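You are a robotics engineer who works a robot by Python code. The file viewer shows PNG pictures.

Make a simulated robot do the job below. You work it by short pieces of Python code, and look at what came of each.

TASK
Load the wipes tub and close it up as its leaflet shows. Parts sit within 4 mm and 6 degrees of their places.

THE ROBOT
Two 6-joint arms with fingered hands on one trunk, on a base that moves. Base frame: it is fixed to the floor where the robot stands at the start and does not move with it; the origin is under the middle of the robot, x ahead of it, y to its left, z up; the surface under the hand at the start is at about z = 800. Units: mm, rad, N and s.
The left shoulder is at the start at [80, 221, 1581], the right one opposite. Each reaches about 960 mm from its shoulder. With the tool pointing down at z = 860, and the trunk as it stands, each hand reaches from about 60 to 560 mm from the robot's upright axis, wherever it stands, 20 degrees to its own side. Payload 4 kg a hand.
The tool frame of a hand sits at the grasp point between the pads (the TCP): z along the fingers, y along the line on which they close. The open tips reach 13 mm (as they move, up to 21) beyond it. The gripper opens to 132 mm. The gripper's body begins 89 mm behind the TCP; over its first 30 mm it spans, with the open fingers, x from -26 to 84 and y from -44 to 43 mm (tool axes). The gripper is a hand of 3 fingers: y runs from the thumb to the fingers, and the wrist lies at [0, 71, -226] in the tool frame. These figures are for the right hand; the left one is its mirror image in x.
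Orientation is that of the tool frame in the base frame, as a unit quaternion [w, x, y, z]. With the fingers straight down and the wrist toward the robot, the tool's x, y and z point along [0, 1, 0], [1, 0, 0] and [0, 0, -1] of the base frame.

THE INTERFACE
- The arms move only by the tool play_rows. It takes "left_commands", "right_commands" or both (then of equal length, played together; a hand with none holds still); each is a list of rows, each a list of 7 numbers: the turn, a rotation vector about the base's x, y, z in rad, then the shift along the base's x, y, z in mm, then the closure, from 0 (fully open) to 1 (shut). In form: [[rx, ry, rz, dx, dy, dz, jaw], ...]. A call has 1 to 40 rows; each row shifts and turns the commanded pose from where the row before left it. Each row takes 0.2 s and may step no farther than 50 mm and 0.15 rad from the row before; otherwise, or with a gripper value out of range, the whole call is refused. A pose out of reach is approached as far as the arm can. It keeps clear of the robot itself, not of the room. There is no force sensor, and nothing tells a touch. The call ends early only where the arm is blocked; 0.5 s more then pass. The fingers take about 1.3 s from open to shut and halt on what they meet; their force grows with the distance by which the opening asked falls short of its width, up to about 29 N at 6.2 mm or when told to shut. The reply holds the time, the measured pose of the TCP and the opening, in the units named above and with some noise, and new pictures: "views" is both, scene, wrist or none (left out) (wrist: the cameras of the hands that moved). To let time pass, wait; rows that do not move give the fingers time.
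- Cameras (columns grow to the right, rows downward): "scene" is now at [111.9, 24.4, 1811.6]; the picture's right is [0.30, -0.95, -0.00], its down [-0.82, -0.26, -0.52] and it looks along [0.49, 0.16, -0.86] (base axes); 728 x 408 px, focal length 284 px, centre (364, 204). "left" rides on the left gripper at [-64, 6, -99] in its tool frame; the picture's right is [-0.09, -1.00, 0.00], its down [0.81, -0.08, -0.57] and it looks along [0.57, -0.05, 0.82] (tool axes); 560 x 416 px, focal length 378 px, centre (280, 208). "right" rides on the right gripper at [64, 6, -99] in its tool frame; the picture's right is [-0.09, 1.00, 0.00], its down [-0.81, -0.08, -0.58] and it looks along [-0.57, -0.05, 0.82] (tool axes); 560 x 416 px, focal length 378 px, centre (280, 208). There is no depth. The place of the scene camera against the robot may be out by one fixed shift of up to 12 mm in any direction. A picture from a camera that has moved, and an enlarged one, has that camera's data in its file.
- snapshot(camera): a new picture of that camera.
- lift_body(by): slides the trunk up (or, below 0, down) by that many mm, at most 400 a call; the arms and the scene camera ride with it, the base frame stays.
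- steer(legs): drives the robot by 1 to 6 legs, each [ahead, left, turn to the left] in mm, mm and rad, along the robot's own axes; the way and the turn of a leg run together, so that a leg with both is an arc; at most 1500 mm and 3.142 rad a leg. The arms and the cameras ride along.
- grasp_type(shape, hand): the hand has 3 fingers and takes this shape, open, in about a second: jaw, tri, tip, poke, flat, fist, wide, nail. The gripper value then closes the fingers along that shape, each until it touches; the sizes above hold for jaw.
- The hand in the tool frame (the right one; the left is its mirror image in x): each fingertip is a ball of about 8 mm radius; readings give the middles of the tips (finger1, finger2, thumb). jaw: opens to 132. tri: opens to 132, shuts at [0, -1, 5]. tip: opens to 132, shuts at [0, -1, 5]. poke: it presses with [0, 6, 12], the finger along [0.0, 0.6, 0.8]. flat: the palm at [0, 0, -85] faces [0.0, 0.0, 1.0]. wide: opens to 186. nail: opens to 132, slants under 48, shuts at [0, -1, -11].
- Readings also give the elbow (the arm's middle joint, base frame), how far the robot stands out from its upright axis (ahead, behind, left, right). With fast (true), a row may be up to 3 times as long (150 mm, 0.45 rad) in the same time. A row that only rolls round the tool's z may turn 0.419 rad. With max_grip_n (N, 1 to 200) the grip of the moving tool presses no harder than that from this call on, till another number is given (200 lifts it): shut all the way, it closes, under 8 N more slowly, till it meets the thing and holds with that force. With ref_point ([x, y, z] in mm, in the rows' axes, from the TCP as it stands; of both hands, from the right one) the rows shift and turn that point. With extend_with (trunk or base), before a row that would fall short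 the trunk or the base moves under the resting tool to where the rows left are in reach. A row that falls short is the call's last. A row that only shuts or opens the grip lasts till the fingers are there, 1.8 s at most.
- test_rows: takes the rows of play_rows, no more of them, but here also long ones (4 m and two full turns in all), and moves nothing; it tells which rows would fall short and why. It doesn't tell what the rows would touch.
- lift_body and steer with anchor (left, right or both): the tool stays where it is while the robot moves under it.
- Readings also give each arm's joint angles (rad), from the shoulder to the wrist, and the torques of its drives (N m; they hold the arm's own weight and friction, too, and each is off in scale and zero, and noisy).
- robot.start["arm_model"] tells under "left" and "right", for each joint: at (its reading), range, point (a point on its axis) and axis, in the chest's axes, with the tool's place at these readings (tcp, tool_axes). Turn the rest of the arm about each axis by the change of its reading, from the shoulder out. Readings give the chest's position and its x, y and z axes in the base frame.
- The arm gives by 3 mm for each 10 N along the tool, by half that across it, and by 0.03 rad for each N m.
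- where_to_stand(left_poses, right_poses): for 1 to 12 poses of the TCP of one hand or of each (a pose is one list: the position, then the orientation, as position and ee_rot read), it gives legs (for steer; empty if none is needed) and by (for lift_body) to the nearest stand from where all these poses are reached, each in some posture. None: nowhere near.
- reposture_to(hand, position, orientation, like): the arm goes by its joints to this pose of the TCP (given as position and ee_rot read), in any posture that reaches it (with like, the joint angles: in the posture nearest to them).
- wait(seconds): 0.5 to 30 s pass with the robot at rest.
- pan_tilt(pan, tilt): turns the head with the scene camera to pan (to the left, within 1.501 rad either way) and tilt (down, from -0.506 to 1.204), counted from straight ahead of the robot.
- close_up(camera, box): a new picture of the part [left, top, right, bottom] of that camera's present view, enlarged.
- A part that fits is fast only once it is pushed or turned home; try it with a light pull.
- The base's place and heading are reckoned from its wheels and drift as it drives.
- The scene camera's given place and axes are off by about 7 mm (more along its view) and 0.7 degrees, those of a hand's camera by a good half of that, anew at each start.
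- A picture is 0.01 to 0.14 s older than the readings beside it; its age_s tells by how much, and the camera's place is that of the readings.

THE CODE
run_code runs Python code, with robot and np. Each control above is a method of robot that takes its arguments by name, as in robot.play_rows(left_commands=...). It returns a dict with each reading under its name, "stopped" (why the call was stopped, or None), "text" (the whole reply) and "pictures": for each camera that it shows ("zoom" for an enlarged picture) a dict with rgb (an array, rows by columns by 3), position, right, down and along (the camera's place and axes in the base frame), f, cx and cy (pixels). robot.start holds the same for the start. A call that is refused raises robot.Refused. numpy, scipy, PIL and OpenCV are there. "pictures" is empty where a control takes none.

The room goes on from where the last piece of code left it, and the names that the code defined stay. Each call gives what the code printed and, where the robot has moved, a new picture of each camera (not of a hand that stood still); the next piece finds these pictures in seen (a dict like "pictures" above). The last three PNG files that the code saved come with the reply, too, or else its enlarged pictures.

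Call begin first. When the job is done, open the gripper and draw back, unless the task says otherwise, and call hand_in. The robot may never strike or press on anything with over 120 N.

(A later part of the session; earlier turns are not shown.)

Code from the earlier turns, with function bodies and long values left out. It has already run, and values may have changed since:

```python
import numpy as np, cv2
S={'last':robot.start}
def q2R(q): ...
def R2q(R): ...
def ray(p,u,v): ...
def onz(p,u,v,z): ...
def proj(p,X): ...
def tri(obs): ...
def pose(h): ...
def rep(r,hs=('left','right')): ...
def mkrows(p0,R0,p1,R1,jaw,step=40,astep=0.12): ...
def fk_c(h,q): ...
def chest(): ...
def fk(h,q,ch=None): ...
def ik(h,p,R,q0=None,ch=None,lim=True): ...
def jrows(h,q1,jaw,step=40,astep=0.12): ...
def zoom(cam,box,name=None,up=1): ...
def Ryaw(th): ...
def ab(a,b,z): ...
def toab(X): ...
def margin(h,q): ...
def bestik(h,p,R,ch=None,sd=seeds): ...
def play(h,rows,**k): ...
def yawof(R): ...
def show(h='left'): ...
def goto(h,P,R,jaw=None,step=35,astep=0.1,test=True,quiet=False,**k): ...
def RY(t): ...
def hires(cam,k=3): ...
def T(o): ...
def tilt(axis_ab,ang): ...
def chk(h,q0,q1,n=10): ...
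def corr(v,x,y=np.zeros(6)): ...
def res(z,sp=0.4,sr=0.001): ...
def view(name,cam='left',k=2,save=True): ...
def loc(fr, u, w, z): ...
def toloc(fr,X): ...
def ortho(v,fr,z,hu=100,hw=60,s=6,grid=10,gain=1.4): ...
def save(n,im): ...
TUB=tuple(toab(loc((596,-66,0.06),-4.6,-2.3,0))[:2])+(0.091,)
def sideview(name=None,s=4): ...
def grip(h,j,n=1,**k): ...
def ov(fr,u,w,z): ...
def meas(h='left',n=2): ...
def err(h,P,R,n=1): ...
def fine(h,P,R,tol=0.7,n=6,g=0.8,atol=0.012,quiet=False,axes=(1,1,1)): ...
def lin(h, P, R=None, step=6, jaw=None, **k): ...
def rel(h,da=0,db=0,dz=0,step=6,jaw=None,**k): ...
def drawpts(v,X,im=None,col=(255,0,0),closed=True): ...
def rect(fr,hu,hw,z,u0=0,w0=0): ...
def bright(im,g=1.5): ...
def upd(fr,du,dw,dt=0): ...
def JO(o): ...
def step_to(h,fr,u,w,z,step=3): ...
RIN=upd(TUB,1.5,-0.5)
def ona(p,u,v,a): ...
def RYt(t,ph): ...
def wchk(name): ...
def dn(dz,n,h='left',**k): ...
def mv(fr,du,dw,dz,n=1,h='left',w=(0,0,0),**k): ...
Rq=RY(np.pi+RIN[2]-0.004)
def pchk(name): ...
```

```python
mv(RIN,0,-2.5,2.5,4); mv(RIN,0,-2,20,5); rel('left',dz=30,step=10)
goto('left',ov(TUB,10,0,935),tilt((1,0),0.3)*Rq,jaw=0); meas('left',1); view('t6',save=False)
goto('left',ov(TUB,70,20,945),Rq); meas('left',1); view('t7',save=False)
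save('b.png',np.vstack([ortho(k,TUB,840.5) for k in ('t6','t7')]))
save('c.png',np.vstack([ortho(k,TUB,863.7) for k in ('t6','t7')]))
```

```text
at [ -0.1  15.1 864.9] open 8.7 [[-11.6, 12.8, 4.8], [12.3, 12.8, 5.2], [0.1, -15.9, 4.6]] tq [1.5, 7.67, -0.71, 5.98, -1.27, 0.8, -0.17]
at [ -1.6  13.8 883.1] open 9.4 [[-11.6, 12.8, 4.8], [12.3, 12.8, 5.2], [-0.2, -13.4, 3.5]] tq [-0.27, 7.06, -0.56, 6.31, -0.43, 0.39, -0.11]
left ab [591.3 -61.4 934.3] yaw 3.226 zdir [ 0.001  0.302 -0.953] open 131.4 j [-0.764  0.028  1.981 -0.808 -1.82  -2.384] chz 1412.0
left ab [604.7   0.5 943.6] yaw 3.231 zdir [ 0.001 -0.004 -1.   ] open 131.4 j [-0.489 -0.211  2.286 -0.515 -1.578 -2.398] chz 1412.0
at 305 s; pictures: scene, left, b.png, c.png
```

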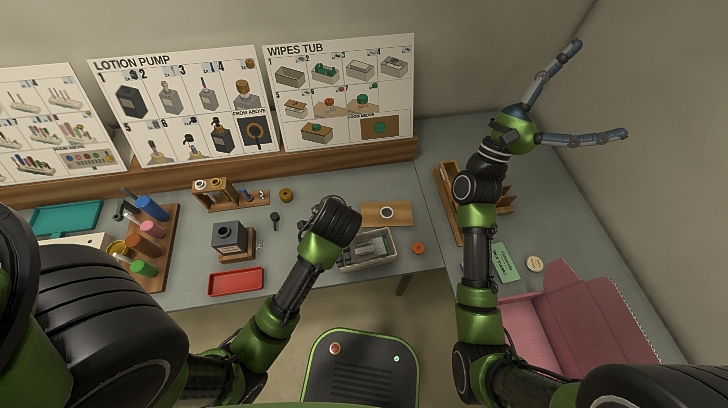

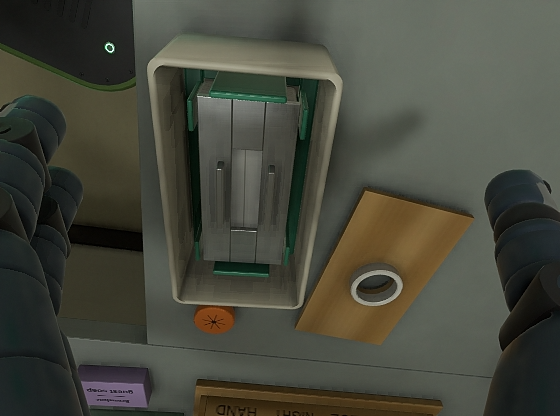

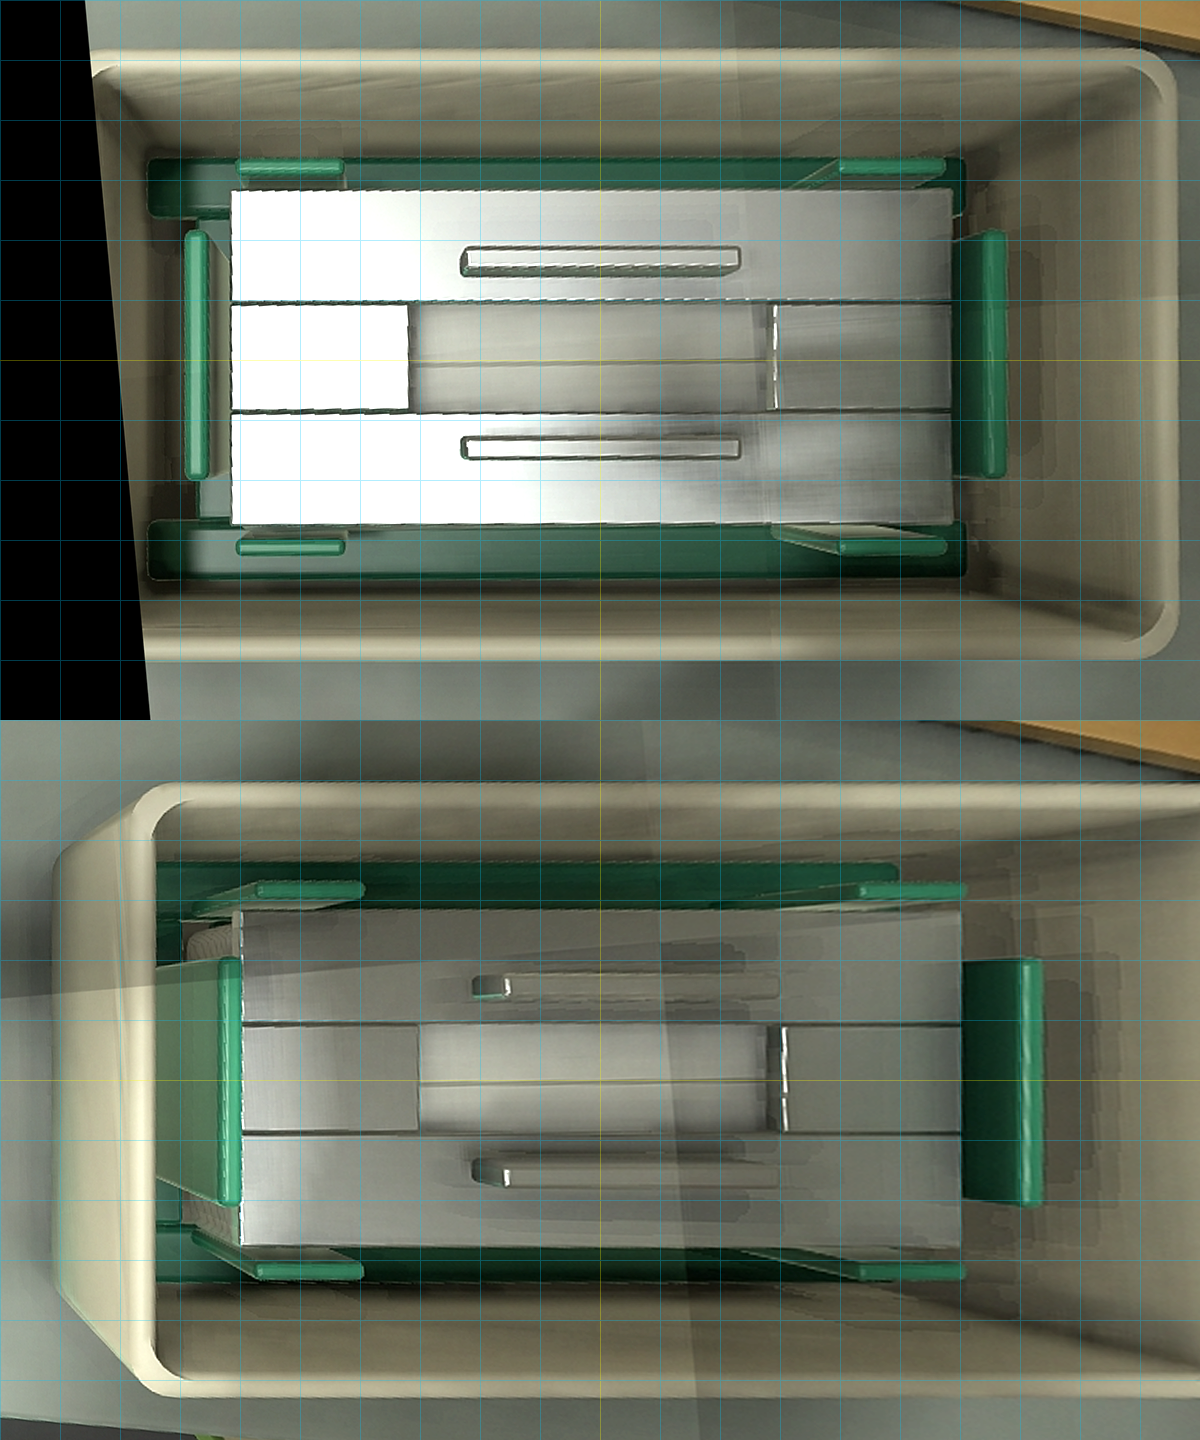

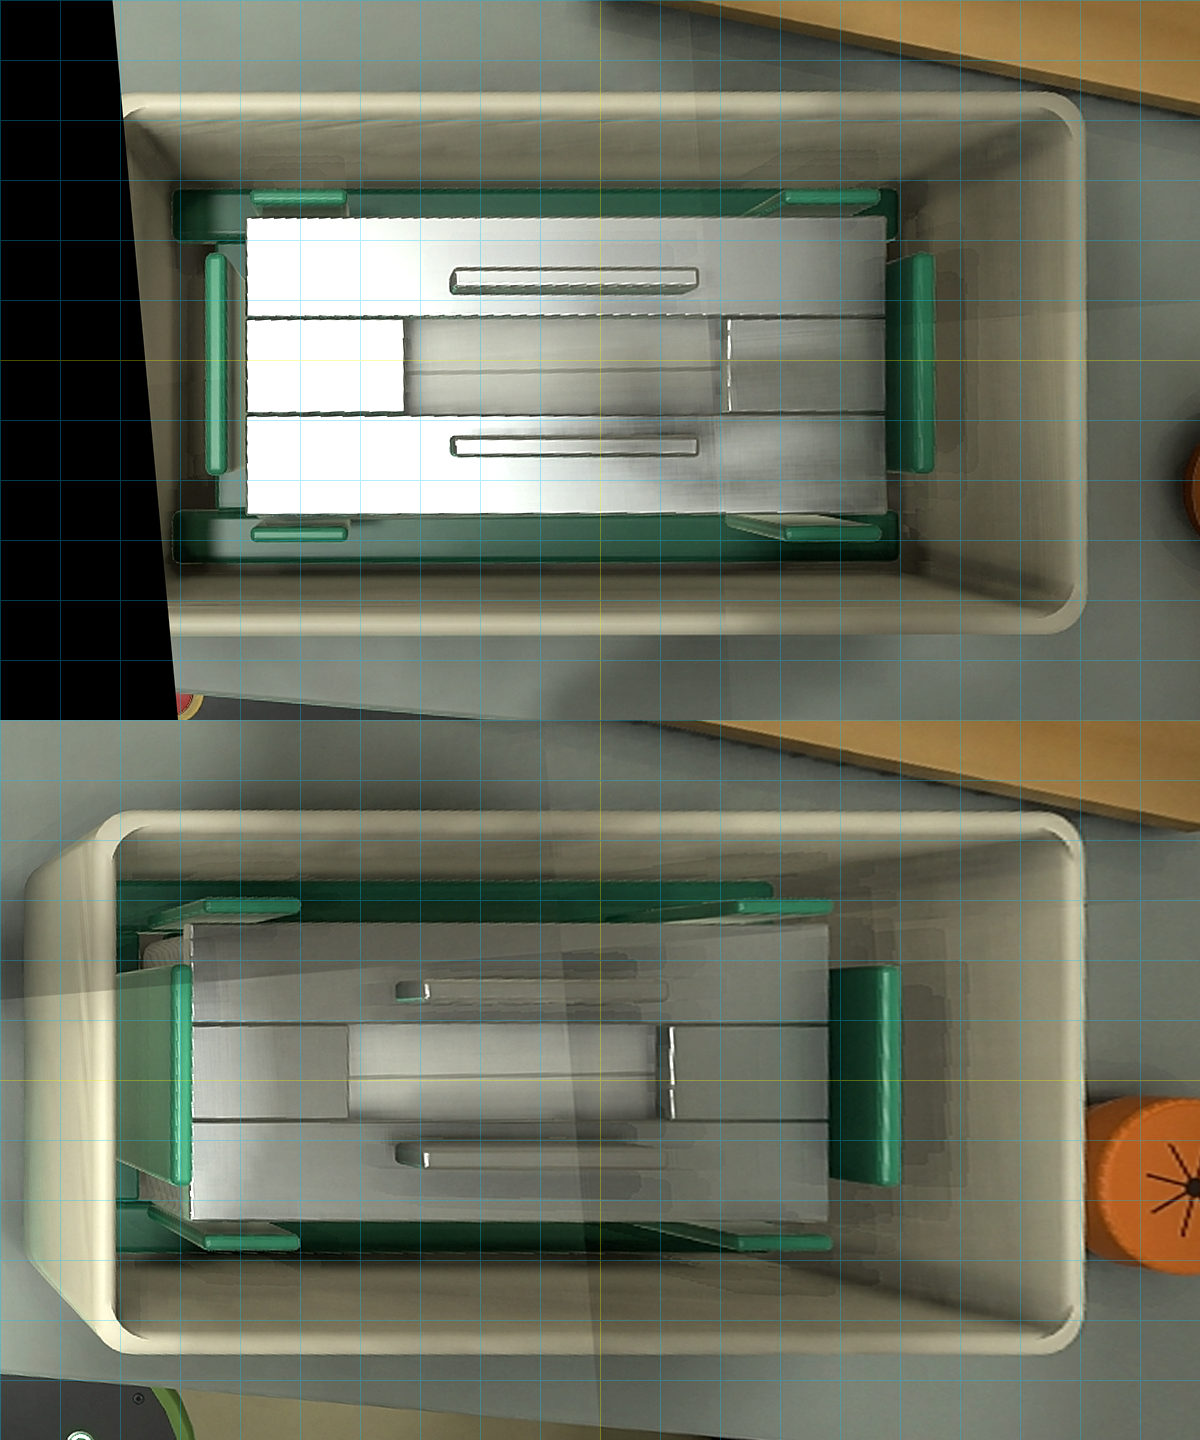

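```python
RIN=upd(TUB,1.0,0); TUB=upd(TUB,0.7,-0.3)
zoom('scene',[278,90,392,124],'a.png',2)
LID=(717.6,-162.5,-0.111)
goto('left',ov(LID,110,10,890),RY(np.pi+LID[2])); meas('left',1); v=view('l1',save=False); save('b.png',bright(v['rgb'],1.3))
goto('left',ov(LID,20,0,900),tilt((1,0),0.25)*RY(np.pi+LID[2])); meas('left',1); view('l2',save=False)
save('c.png',np.vstack([ortho(k,LID,809.7,gain=1.2) for k in ('l1','l2')]))
```

```text
left ab [741.8 -52.  887.3] yaw 3.034 zdir [-0.002  0.003 -1.   ] open 131.4 j [-0.318  0.089  1.806 -0.337 -1.279 -2.635] chz 1412.5
left ab [ 716.8 -142.7  904.1] yaw 3.031 zdir [-0.005  0.248 -0.969] open 131.4 j [-0.592  0.314  1.538 -0.609 -1.487 -2.515] chz 1412.0
at 309 s; pictures: scene, left, a.png, b.png, c.png
```

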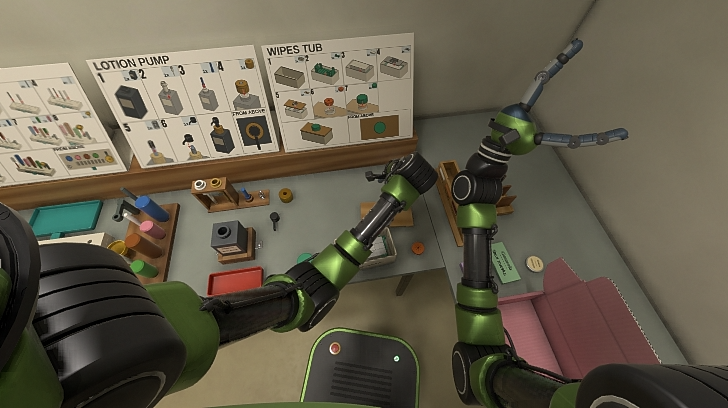

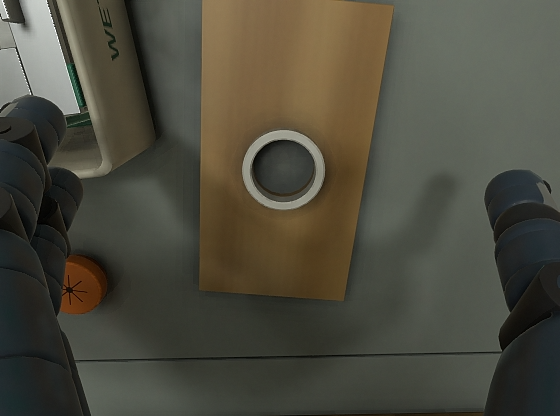

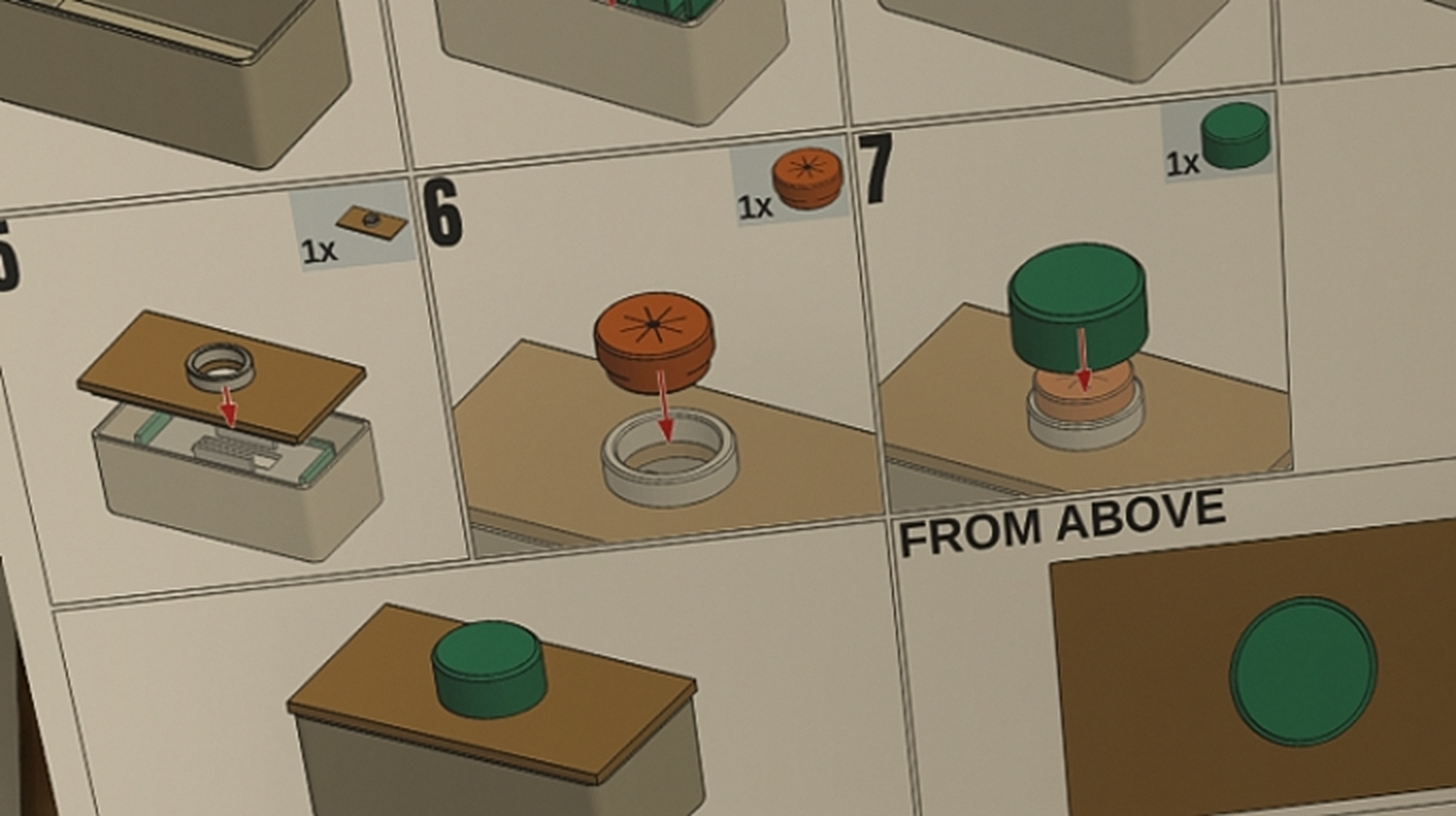

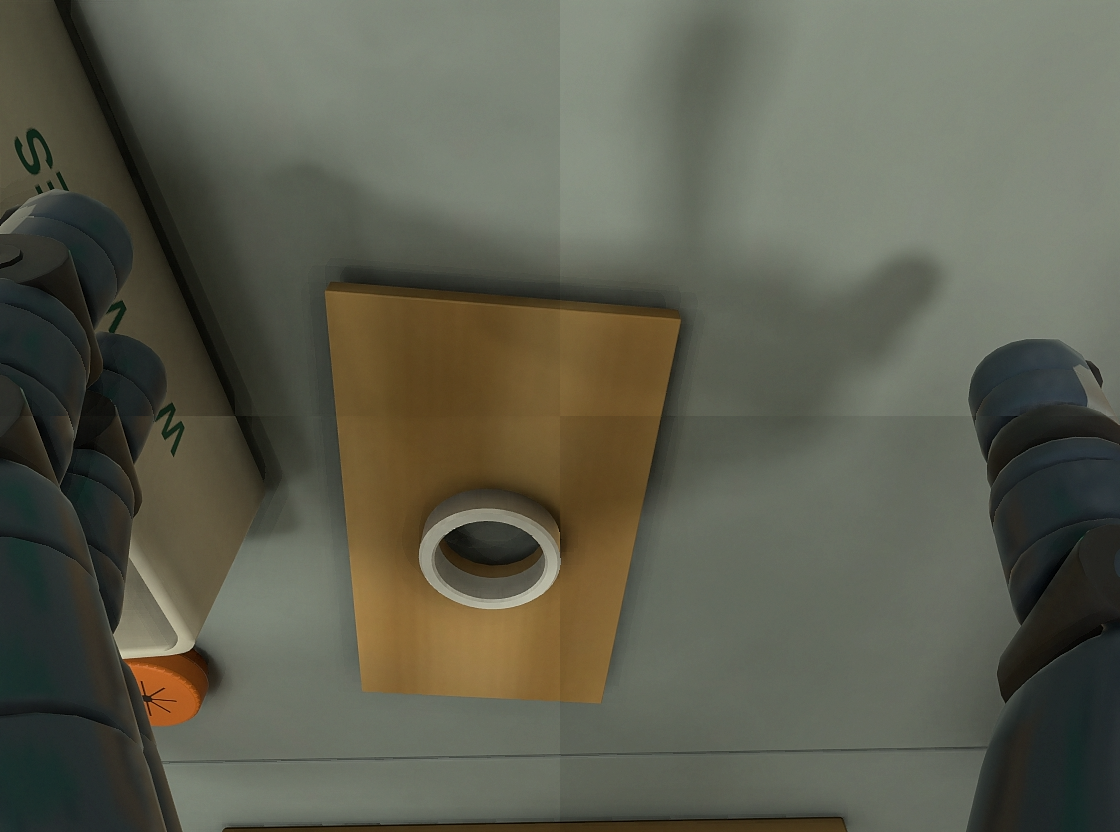

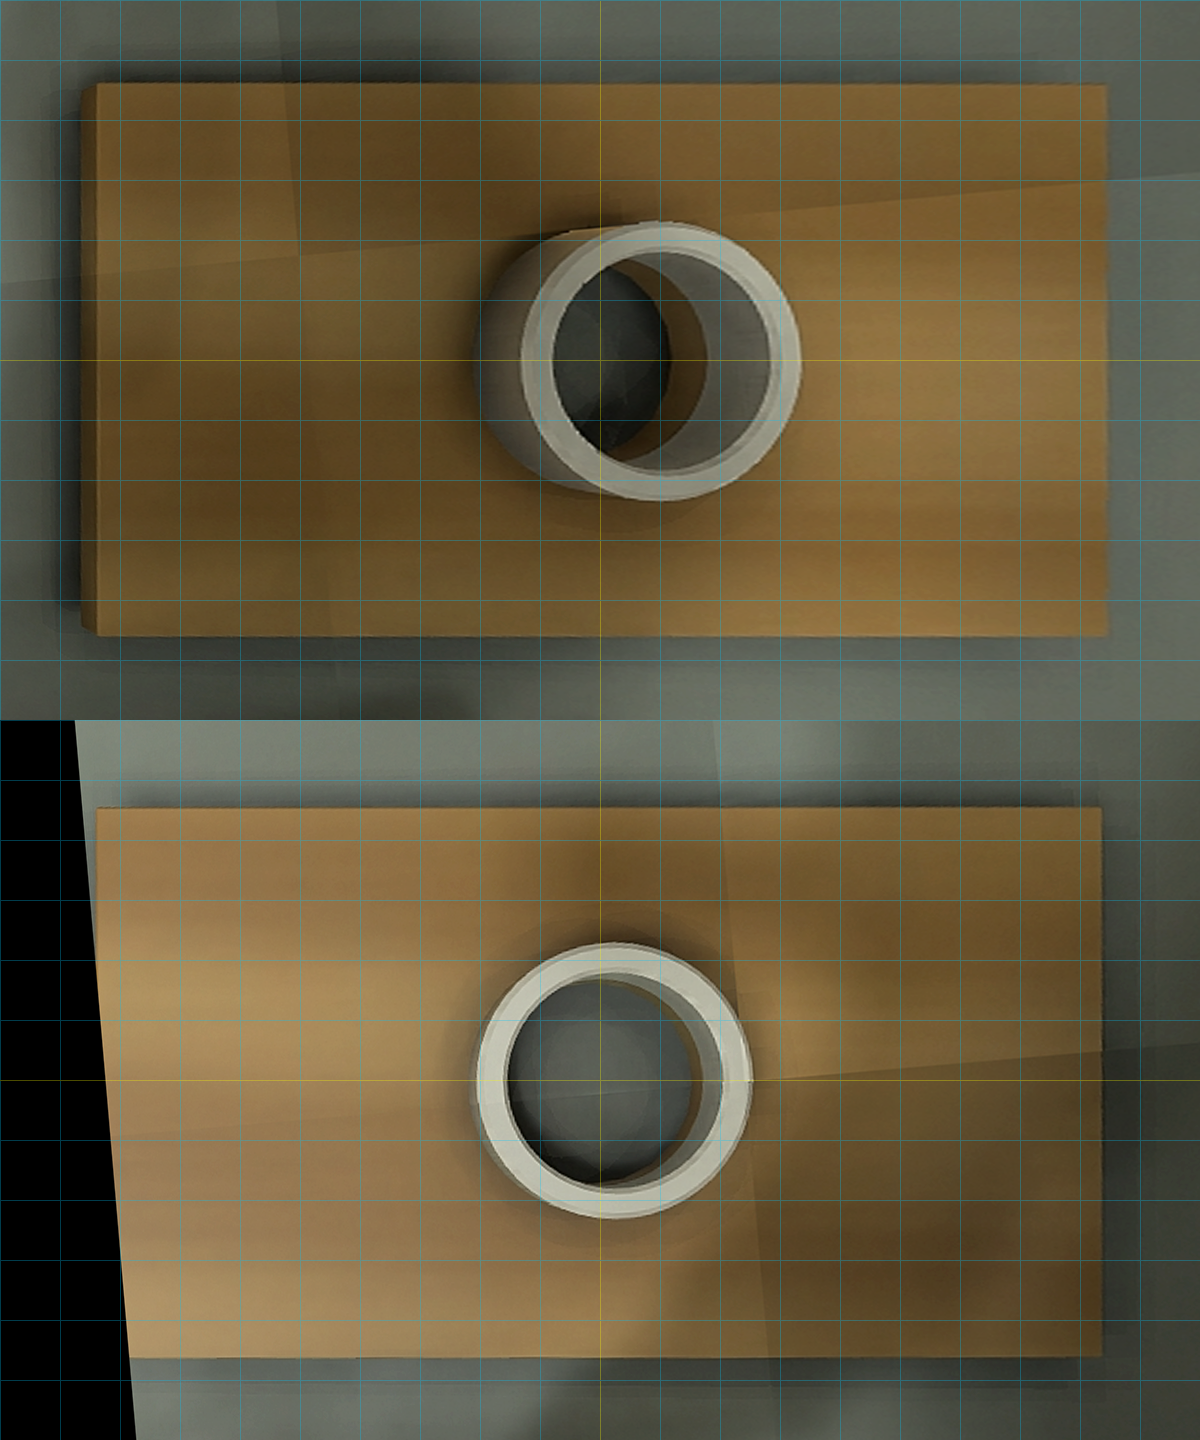

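```python
Rl=RY(np.pi+LID[2])
goto('left',ov(LID,0,1,890),Rl,jaw=JO(53)); grip('left',JO(53),1)
lin('left',ov(LID,0,1,840),step=8); fine('left',ov(LID,0,1,836),Rl,tol=1.0,n=3)
mv(LID,0,0,-8,3)
p=toloc(LID,pose('left')[0]); mv(LID,-p[0]*.7,(1-p[1])*.7,825-p[2],2)
v=view('l3',save=False); save('a.png',bright(v['rgb'],1.3))
```

```text
left ab [ 720.2 -162.4  890.1] yaw 3.034 zdir [-0.004  0.002 -1.   ] open 62.7 j [-0.538  0.243  1.611 -0.457 -1.326 -2.417] chz 1412.0
fine 3 err ab [-0.4 -0.1  0.5] rot [-1. -3. -3.] open 52.6
at [  0.7   1.6 828.6] open 52.6 [[-12.3, 34.1, 5.3], [12.4, 34.1, 4.5], [0.0, -34.4, 4.2]] tq [0.3, 13.04, -0.65, 6.88, -0.33, 0.44, -0.15]
at [  0.5   0.1 825.8] open 52.7 [[-12.3, 34.1, 5.3], [12.4, 34.1, 4.5], [0.0, -34.4, 4.2]] tq [-0.06, 12.31, -0.13, 4.94, -0.14, 0.46, -0.1]
at 319 s; pictures: scene, left, a.png
```

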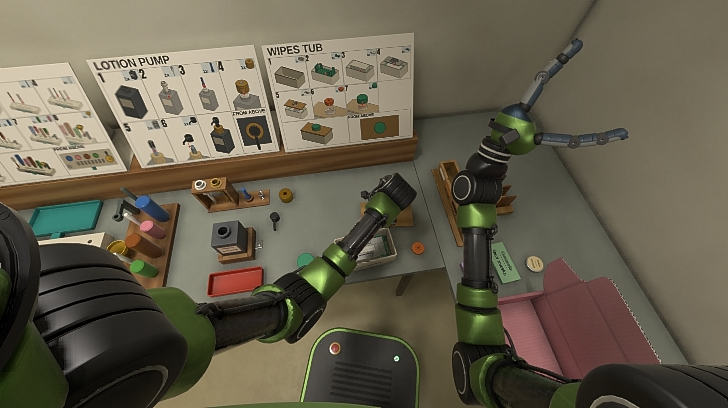

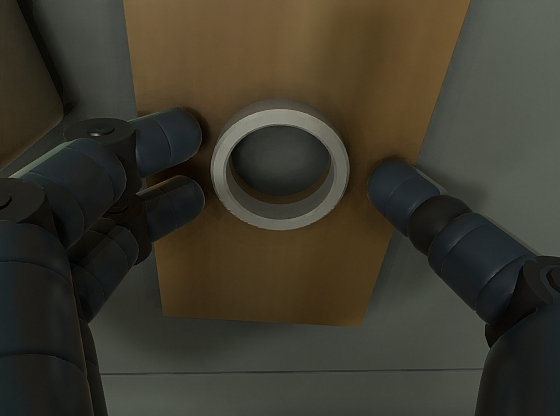

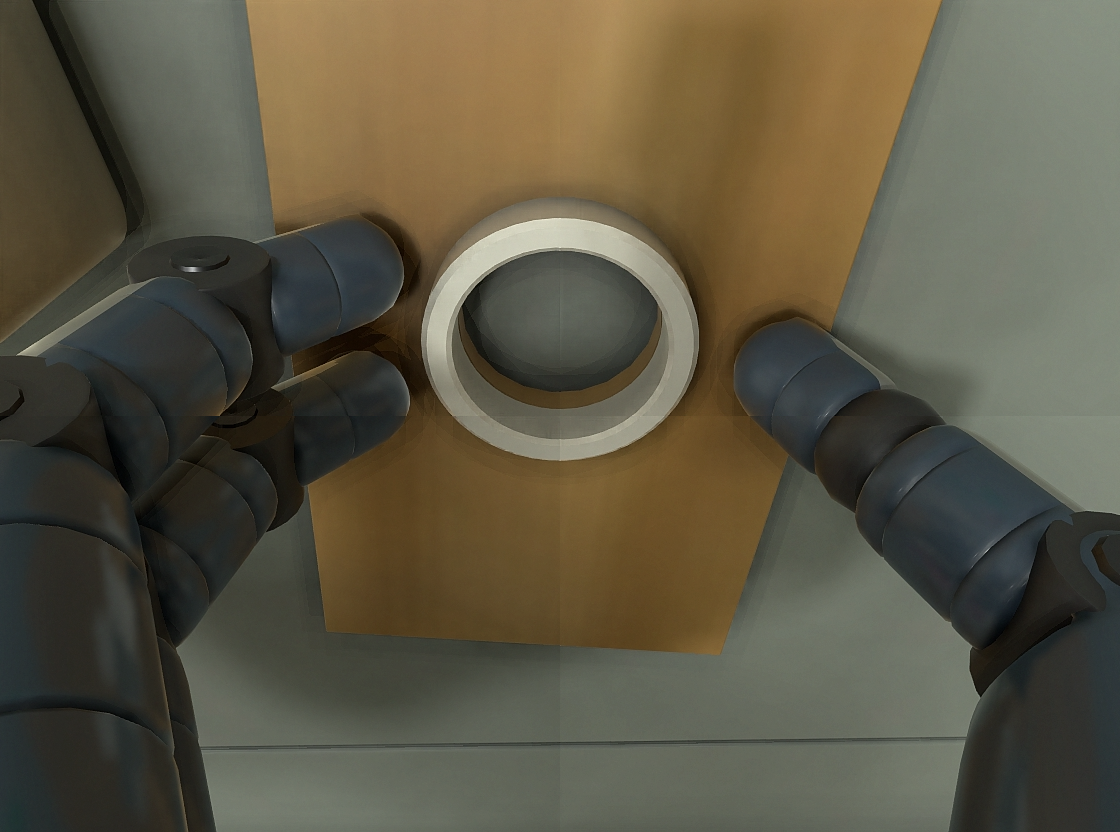

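```python
mv(LID,0,0,-1.5,1)
grip('left',1.0,1,max_grip_n=20); meas('left',1); show(); print(S['last']['left_fingertips'])
v=view('l4',save=False); save('a.png',bright(v['rgb'],1.3)); print(toloc(LID,pose('left')[0]))
mv(LID,0,0,12,4); robot.wait(seconds=1.5)
v=view('l5',save=False); save('b.png',bright(v['rgb'],1.3))
```

```text
at [  0.5   0.1 825.9] open 52.4 [[-12.3, 34.1, 5.3], [11.9, 35.2, 5.4], [0.0, -34.4, 4.2]] tq [0.38, 10.36, -0.49, 4.25, -0.5, 0.5, -0.1]
left ab [ 720.6 -164.9  826.8] yaw 3.034 zdir [ 0.007 -0.    -1.   ] open 37.0 j [-0.541  0.225  1.45  -0.496 -1.159 -2.323] chz 1411.7
[[-12.3, 31.3, 5.9], [11.4, 31.1, 4.6], [-0.3, -25.7, 6.0]]
[ -2.062   3.286 826.8  ]
at [ -1.4   0.3 834.3] open 30.6 [[-12.5, 25.4, 5.1], [11.8, 24.2, 5.1], [0.8, -17.2, 1.7]] tq [0.18, 13.45, -1.35, 7.7, -0.52, 0.46, -0.16]
at 325 s; pictures: scene, left, a.png, b.png
```

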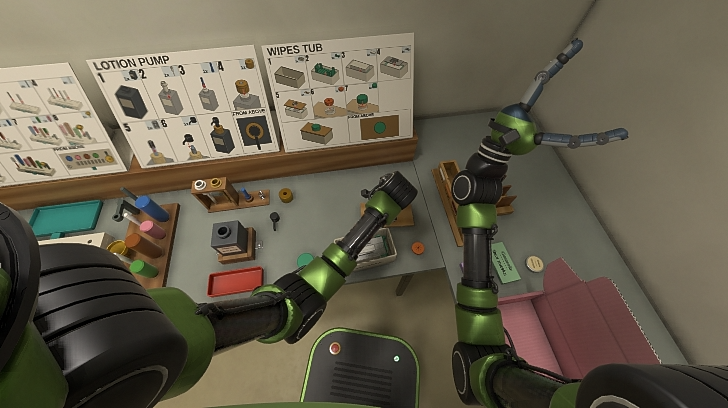

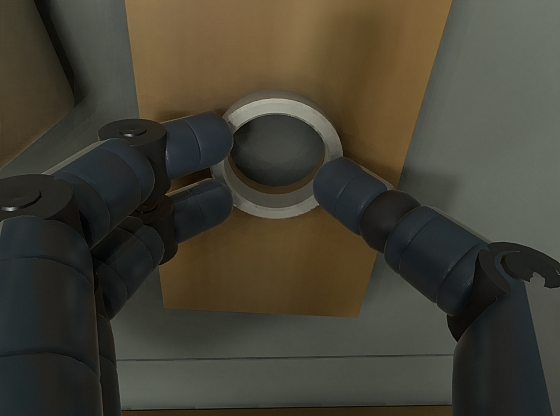

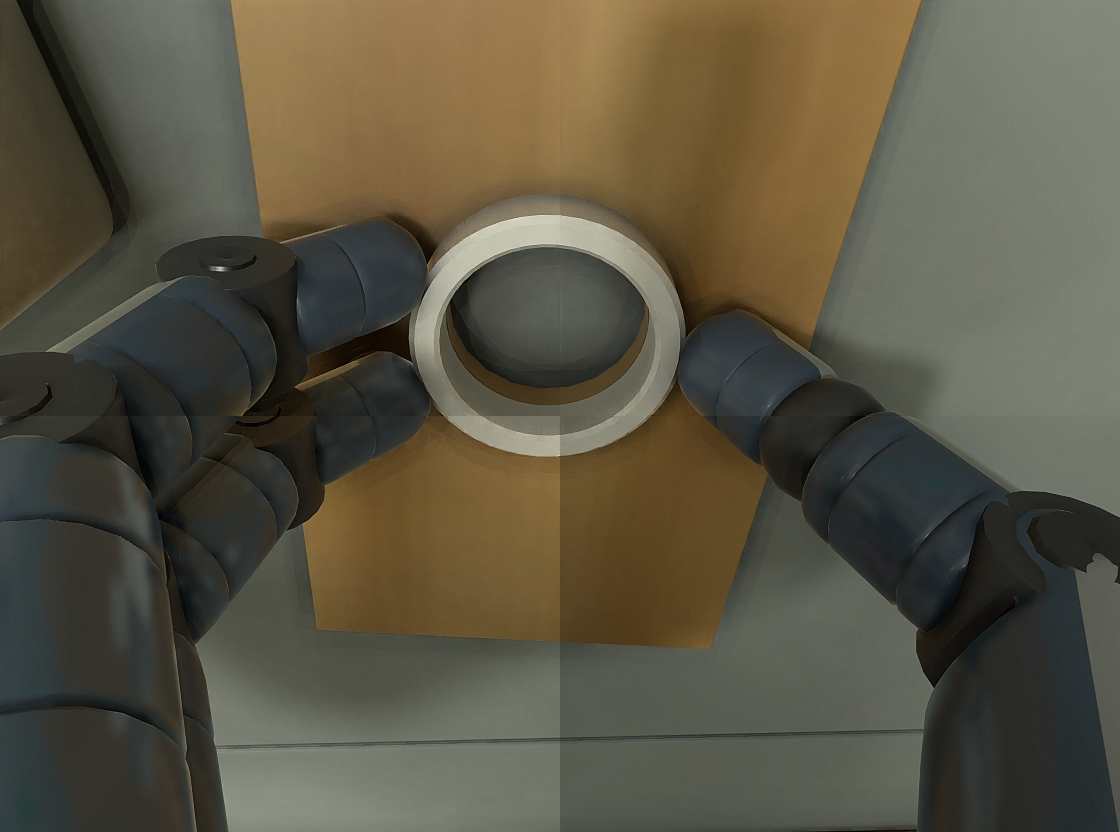

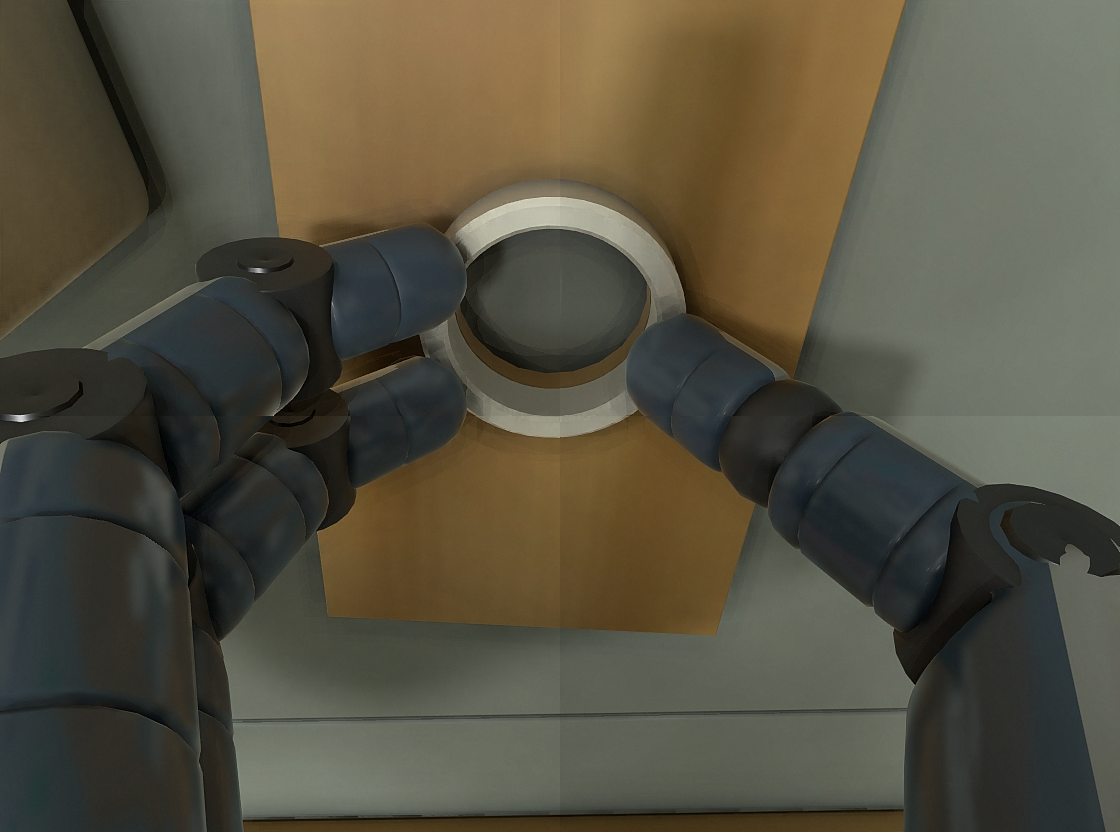

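```python
grip('left',JO(53),2); meas('left',1)
v=view('l6',save=False); save('a.png',ortho('l6',LID,809.7,gain=1.2))
p=toloc(LID,pose('left')[0]); print(p); mv(LID,-p[0]*.8,(0.5-p[1])*.8,827-p[2],3)
grip('left',JO(44),2)
mv(LID,0,38,0,12)
grip('left',JO(53),2); rel('left',dz=50,step=8); grip('left',JO(106),1)
LID2=upd(LID,0,36)
goto('left',ov(LID2,20,0,895),tilt((1,0),0.2)*Rl); meas('left',1); view('l7',save=False)
save('b.png',ortho('l7',LID2,809.7,gain=1.2))
```

```text
[ -1.484   0.342 834.5  ]
at [  0.9   0.  826.9] open 53.0 [[-12.1, 34.9, 5.7], [13.3, 33.8, 4.7], [-0.3, -36.0, 4.2]] tq [0.44, 12.86, -0.93, 6.77, -0.5, 0.42, -0.13]
at [  0.2  37.  826.5] open 43.8 [[-11.4, 29.7, 5.5], [12.4, 29.9, 5.3], [-0.4, -31.0, 3.5]] tq [0.69, 14.04, -0.56, 6.74, -0.45, 0.5, -0.19]
left ab [ 756.2 -148.   896.9] yaw 3.038 zdir [ 0.002  0.194 -0.981] open 107.1 j [-0.524  0.363  1.454 -0.564 -1.393 -2.513] chz 1411.7
at 338 s; pictures: scene, left, a.png, b.png
```

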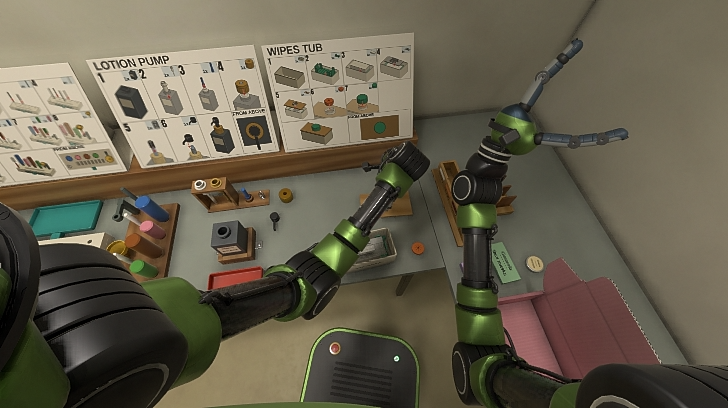

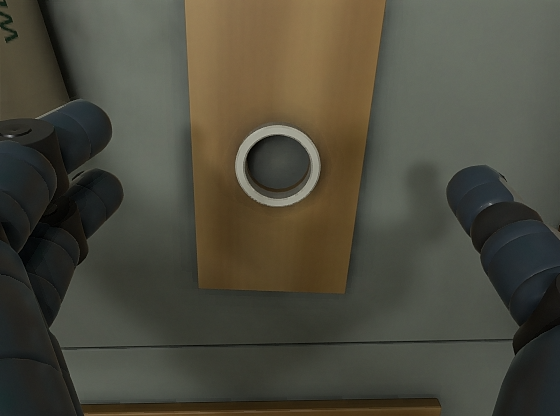

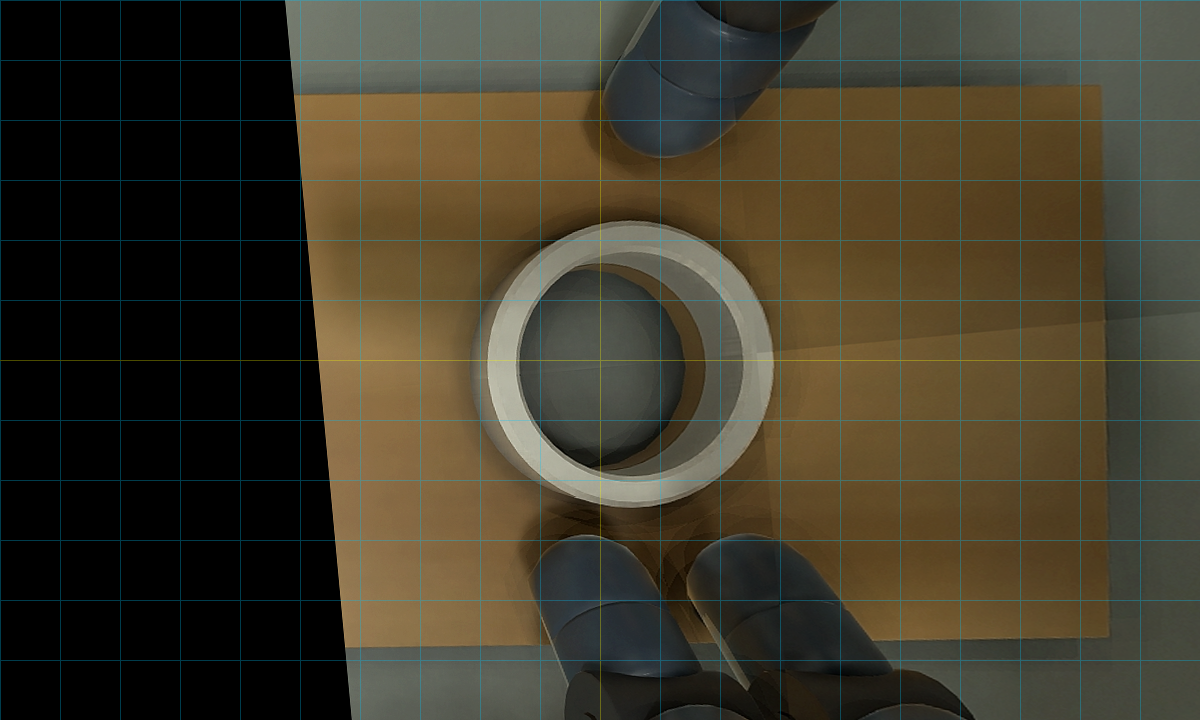

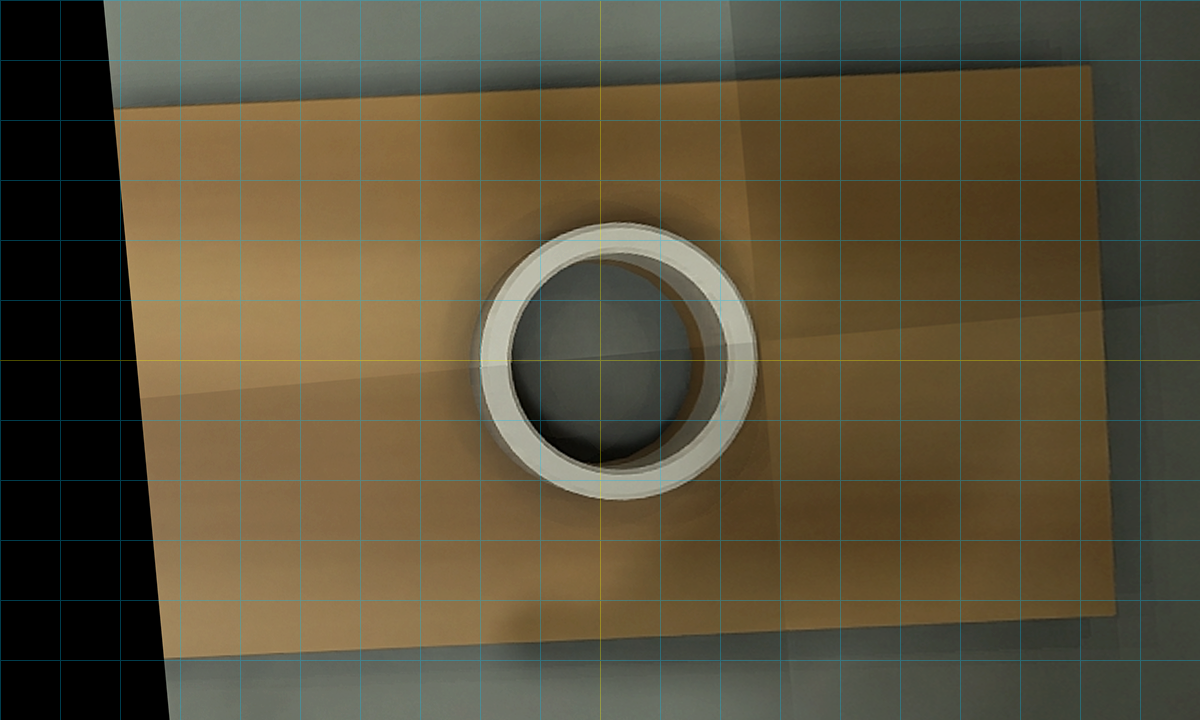

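```python
LID2=upd(LID2,-0.3,-0.6,0.045); Rl=RY(np.pi+LID2[2])
goto('left',ov(LID2,0,0.5,860),Rl,jaw=JO(102),step=12)
lin('left',ov(LID2,0,0.5,830),step=8); fine('left',ov(LID2,0,0.5,828),Rl,tol=1.0,n=3)
mv(LID2,0,0,-9,3)
p=toloc(LID2,pose('left')[0]); mv(LID2,-p[0]*.7,(0.5-p[1])*.7,815.5-p[2],2)
mv(LID2,0,0,-1.5); mv(LID2,0,0,-1.5)
```

```text
left ab [ 750.7 -165.4  859.5] yaw 3.068 zdir [-0.     0.007 -1.   ] open 102.1 j [-0.501  0.302  1.442 -0.48  -1.227 -2.367] chz 1411.7
fine 0 err ab [-0.3 -0.8 -0.5] rot [-6.  1.  8.] open 102.1
at [ -0.1   1.2 820.2] open 102.1 [[-11.3, 58.6, 5.9], [11.5, 59.0, 5.7], [0.4, -59.9, 3.5]] tq [0.91, 14.56, -0.52, 6.1, -0.42, 0.37, -0.09]
at [ -1.1   0.4 814.5] open 102.1 [[-11.3, 58.6, 5.9], [11.5, 59.0, 5.7], [0.4, -59.9, 3.5]] tq [-0.2, 14.77, -0.69, 6.93, -0.44, 0.4, -0.1]
at [  0.1   1.2 813.6] open 102.1 [[-11.3, 58.6, 5.9], [11.5, 59.0, 5.7], [0.4, -59.9, 3.5]] tq [-0.24, 14.5, -0.94, 6.62, -0.42, 0.54, -0.21]
at [  0.2   1.1 813.8] open 101.8 [[-11.7, 58.3, 5.3], [11.5, 59.0, 5.7], [0.4, -59.9, 3.5]] tq [0.7, 12.52, -1.26, 5.13, -0.15, 0.13, -0.25]
at 346 s; pictures: scene, left
```

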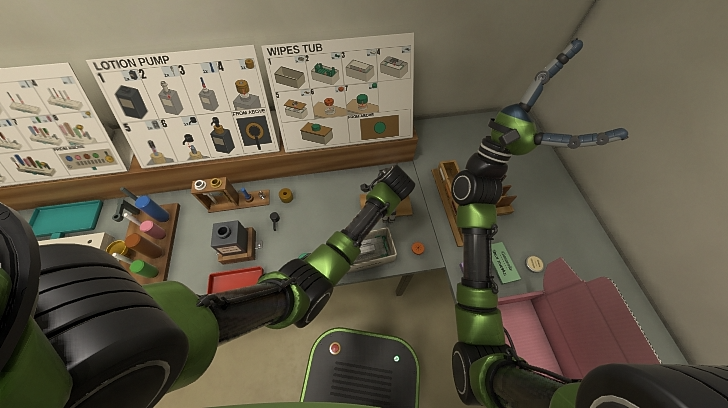

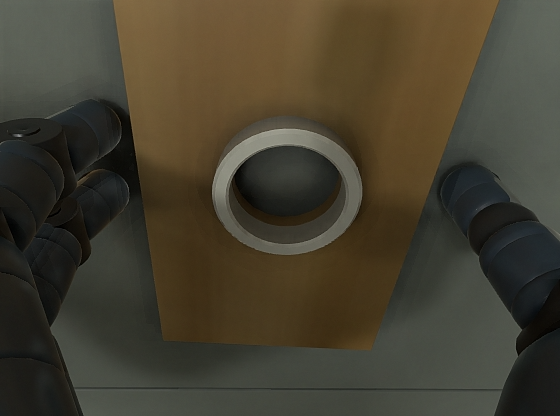

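```python
grip('left',1.0,1,max_grip_n=14); meas('left',1); show(); print(S['last']['left_fingertips'])
v=view('l8',save=False); save('a.png',bright(v['rgb'],1.3)); print(toloc(LID2,pose('left')[0]))
mv(LID2,0,0,12,4); S['last']=robot.wait(seconds=2); print(S['last']['left_fingertips'],S['last']['left_opening'])
v=view('l9',save=False); save('b.png',bright(v['rgb'],1.3))
```

```text
left ab [ 751.2 -164.6  812.6] yaw 3.068 zdir [-0.003  0.005 -1.   ] open 86.0 j [-0.499  0.305  1.302 -0.501 -1.108 -2.302] chz 1411.7
[[-12.5, 52.4, 4.6], [12.2, 52.8, 5.0], [0.2, -51.3, 4.3]]
[  2.025  -1.639 812.6  ]
at [  0.8   0.4 825. ] open 85.9 [[-12.5, 52.4, 4.6], [12.2, 51.8, 5.4], [0.2, -51.3, 4.3]] tq [0.2, 15.09, -0.53, 6.71, -0.4, 0.61, -0.06]
[[-12.5, 52.4, 4.6], [12.2, 51.8, 5.4], [0.2, -51.3, 4.3]] 85.9
at 351 s; pictures: scene, left, a.png, b.png
```

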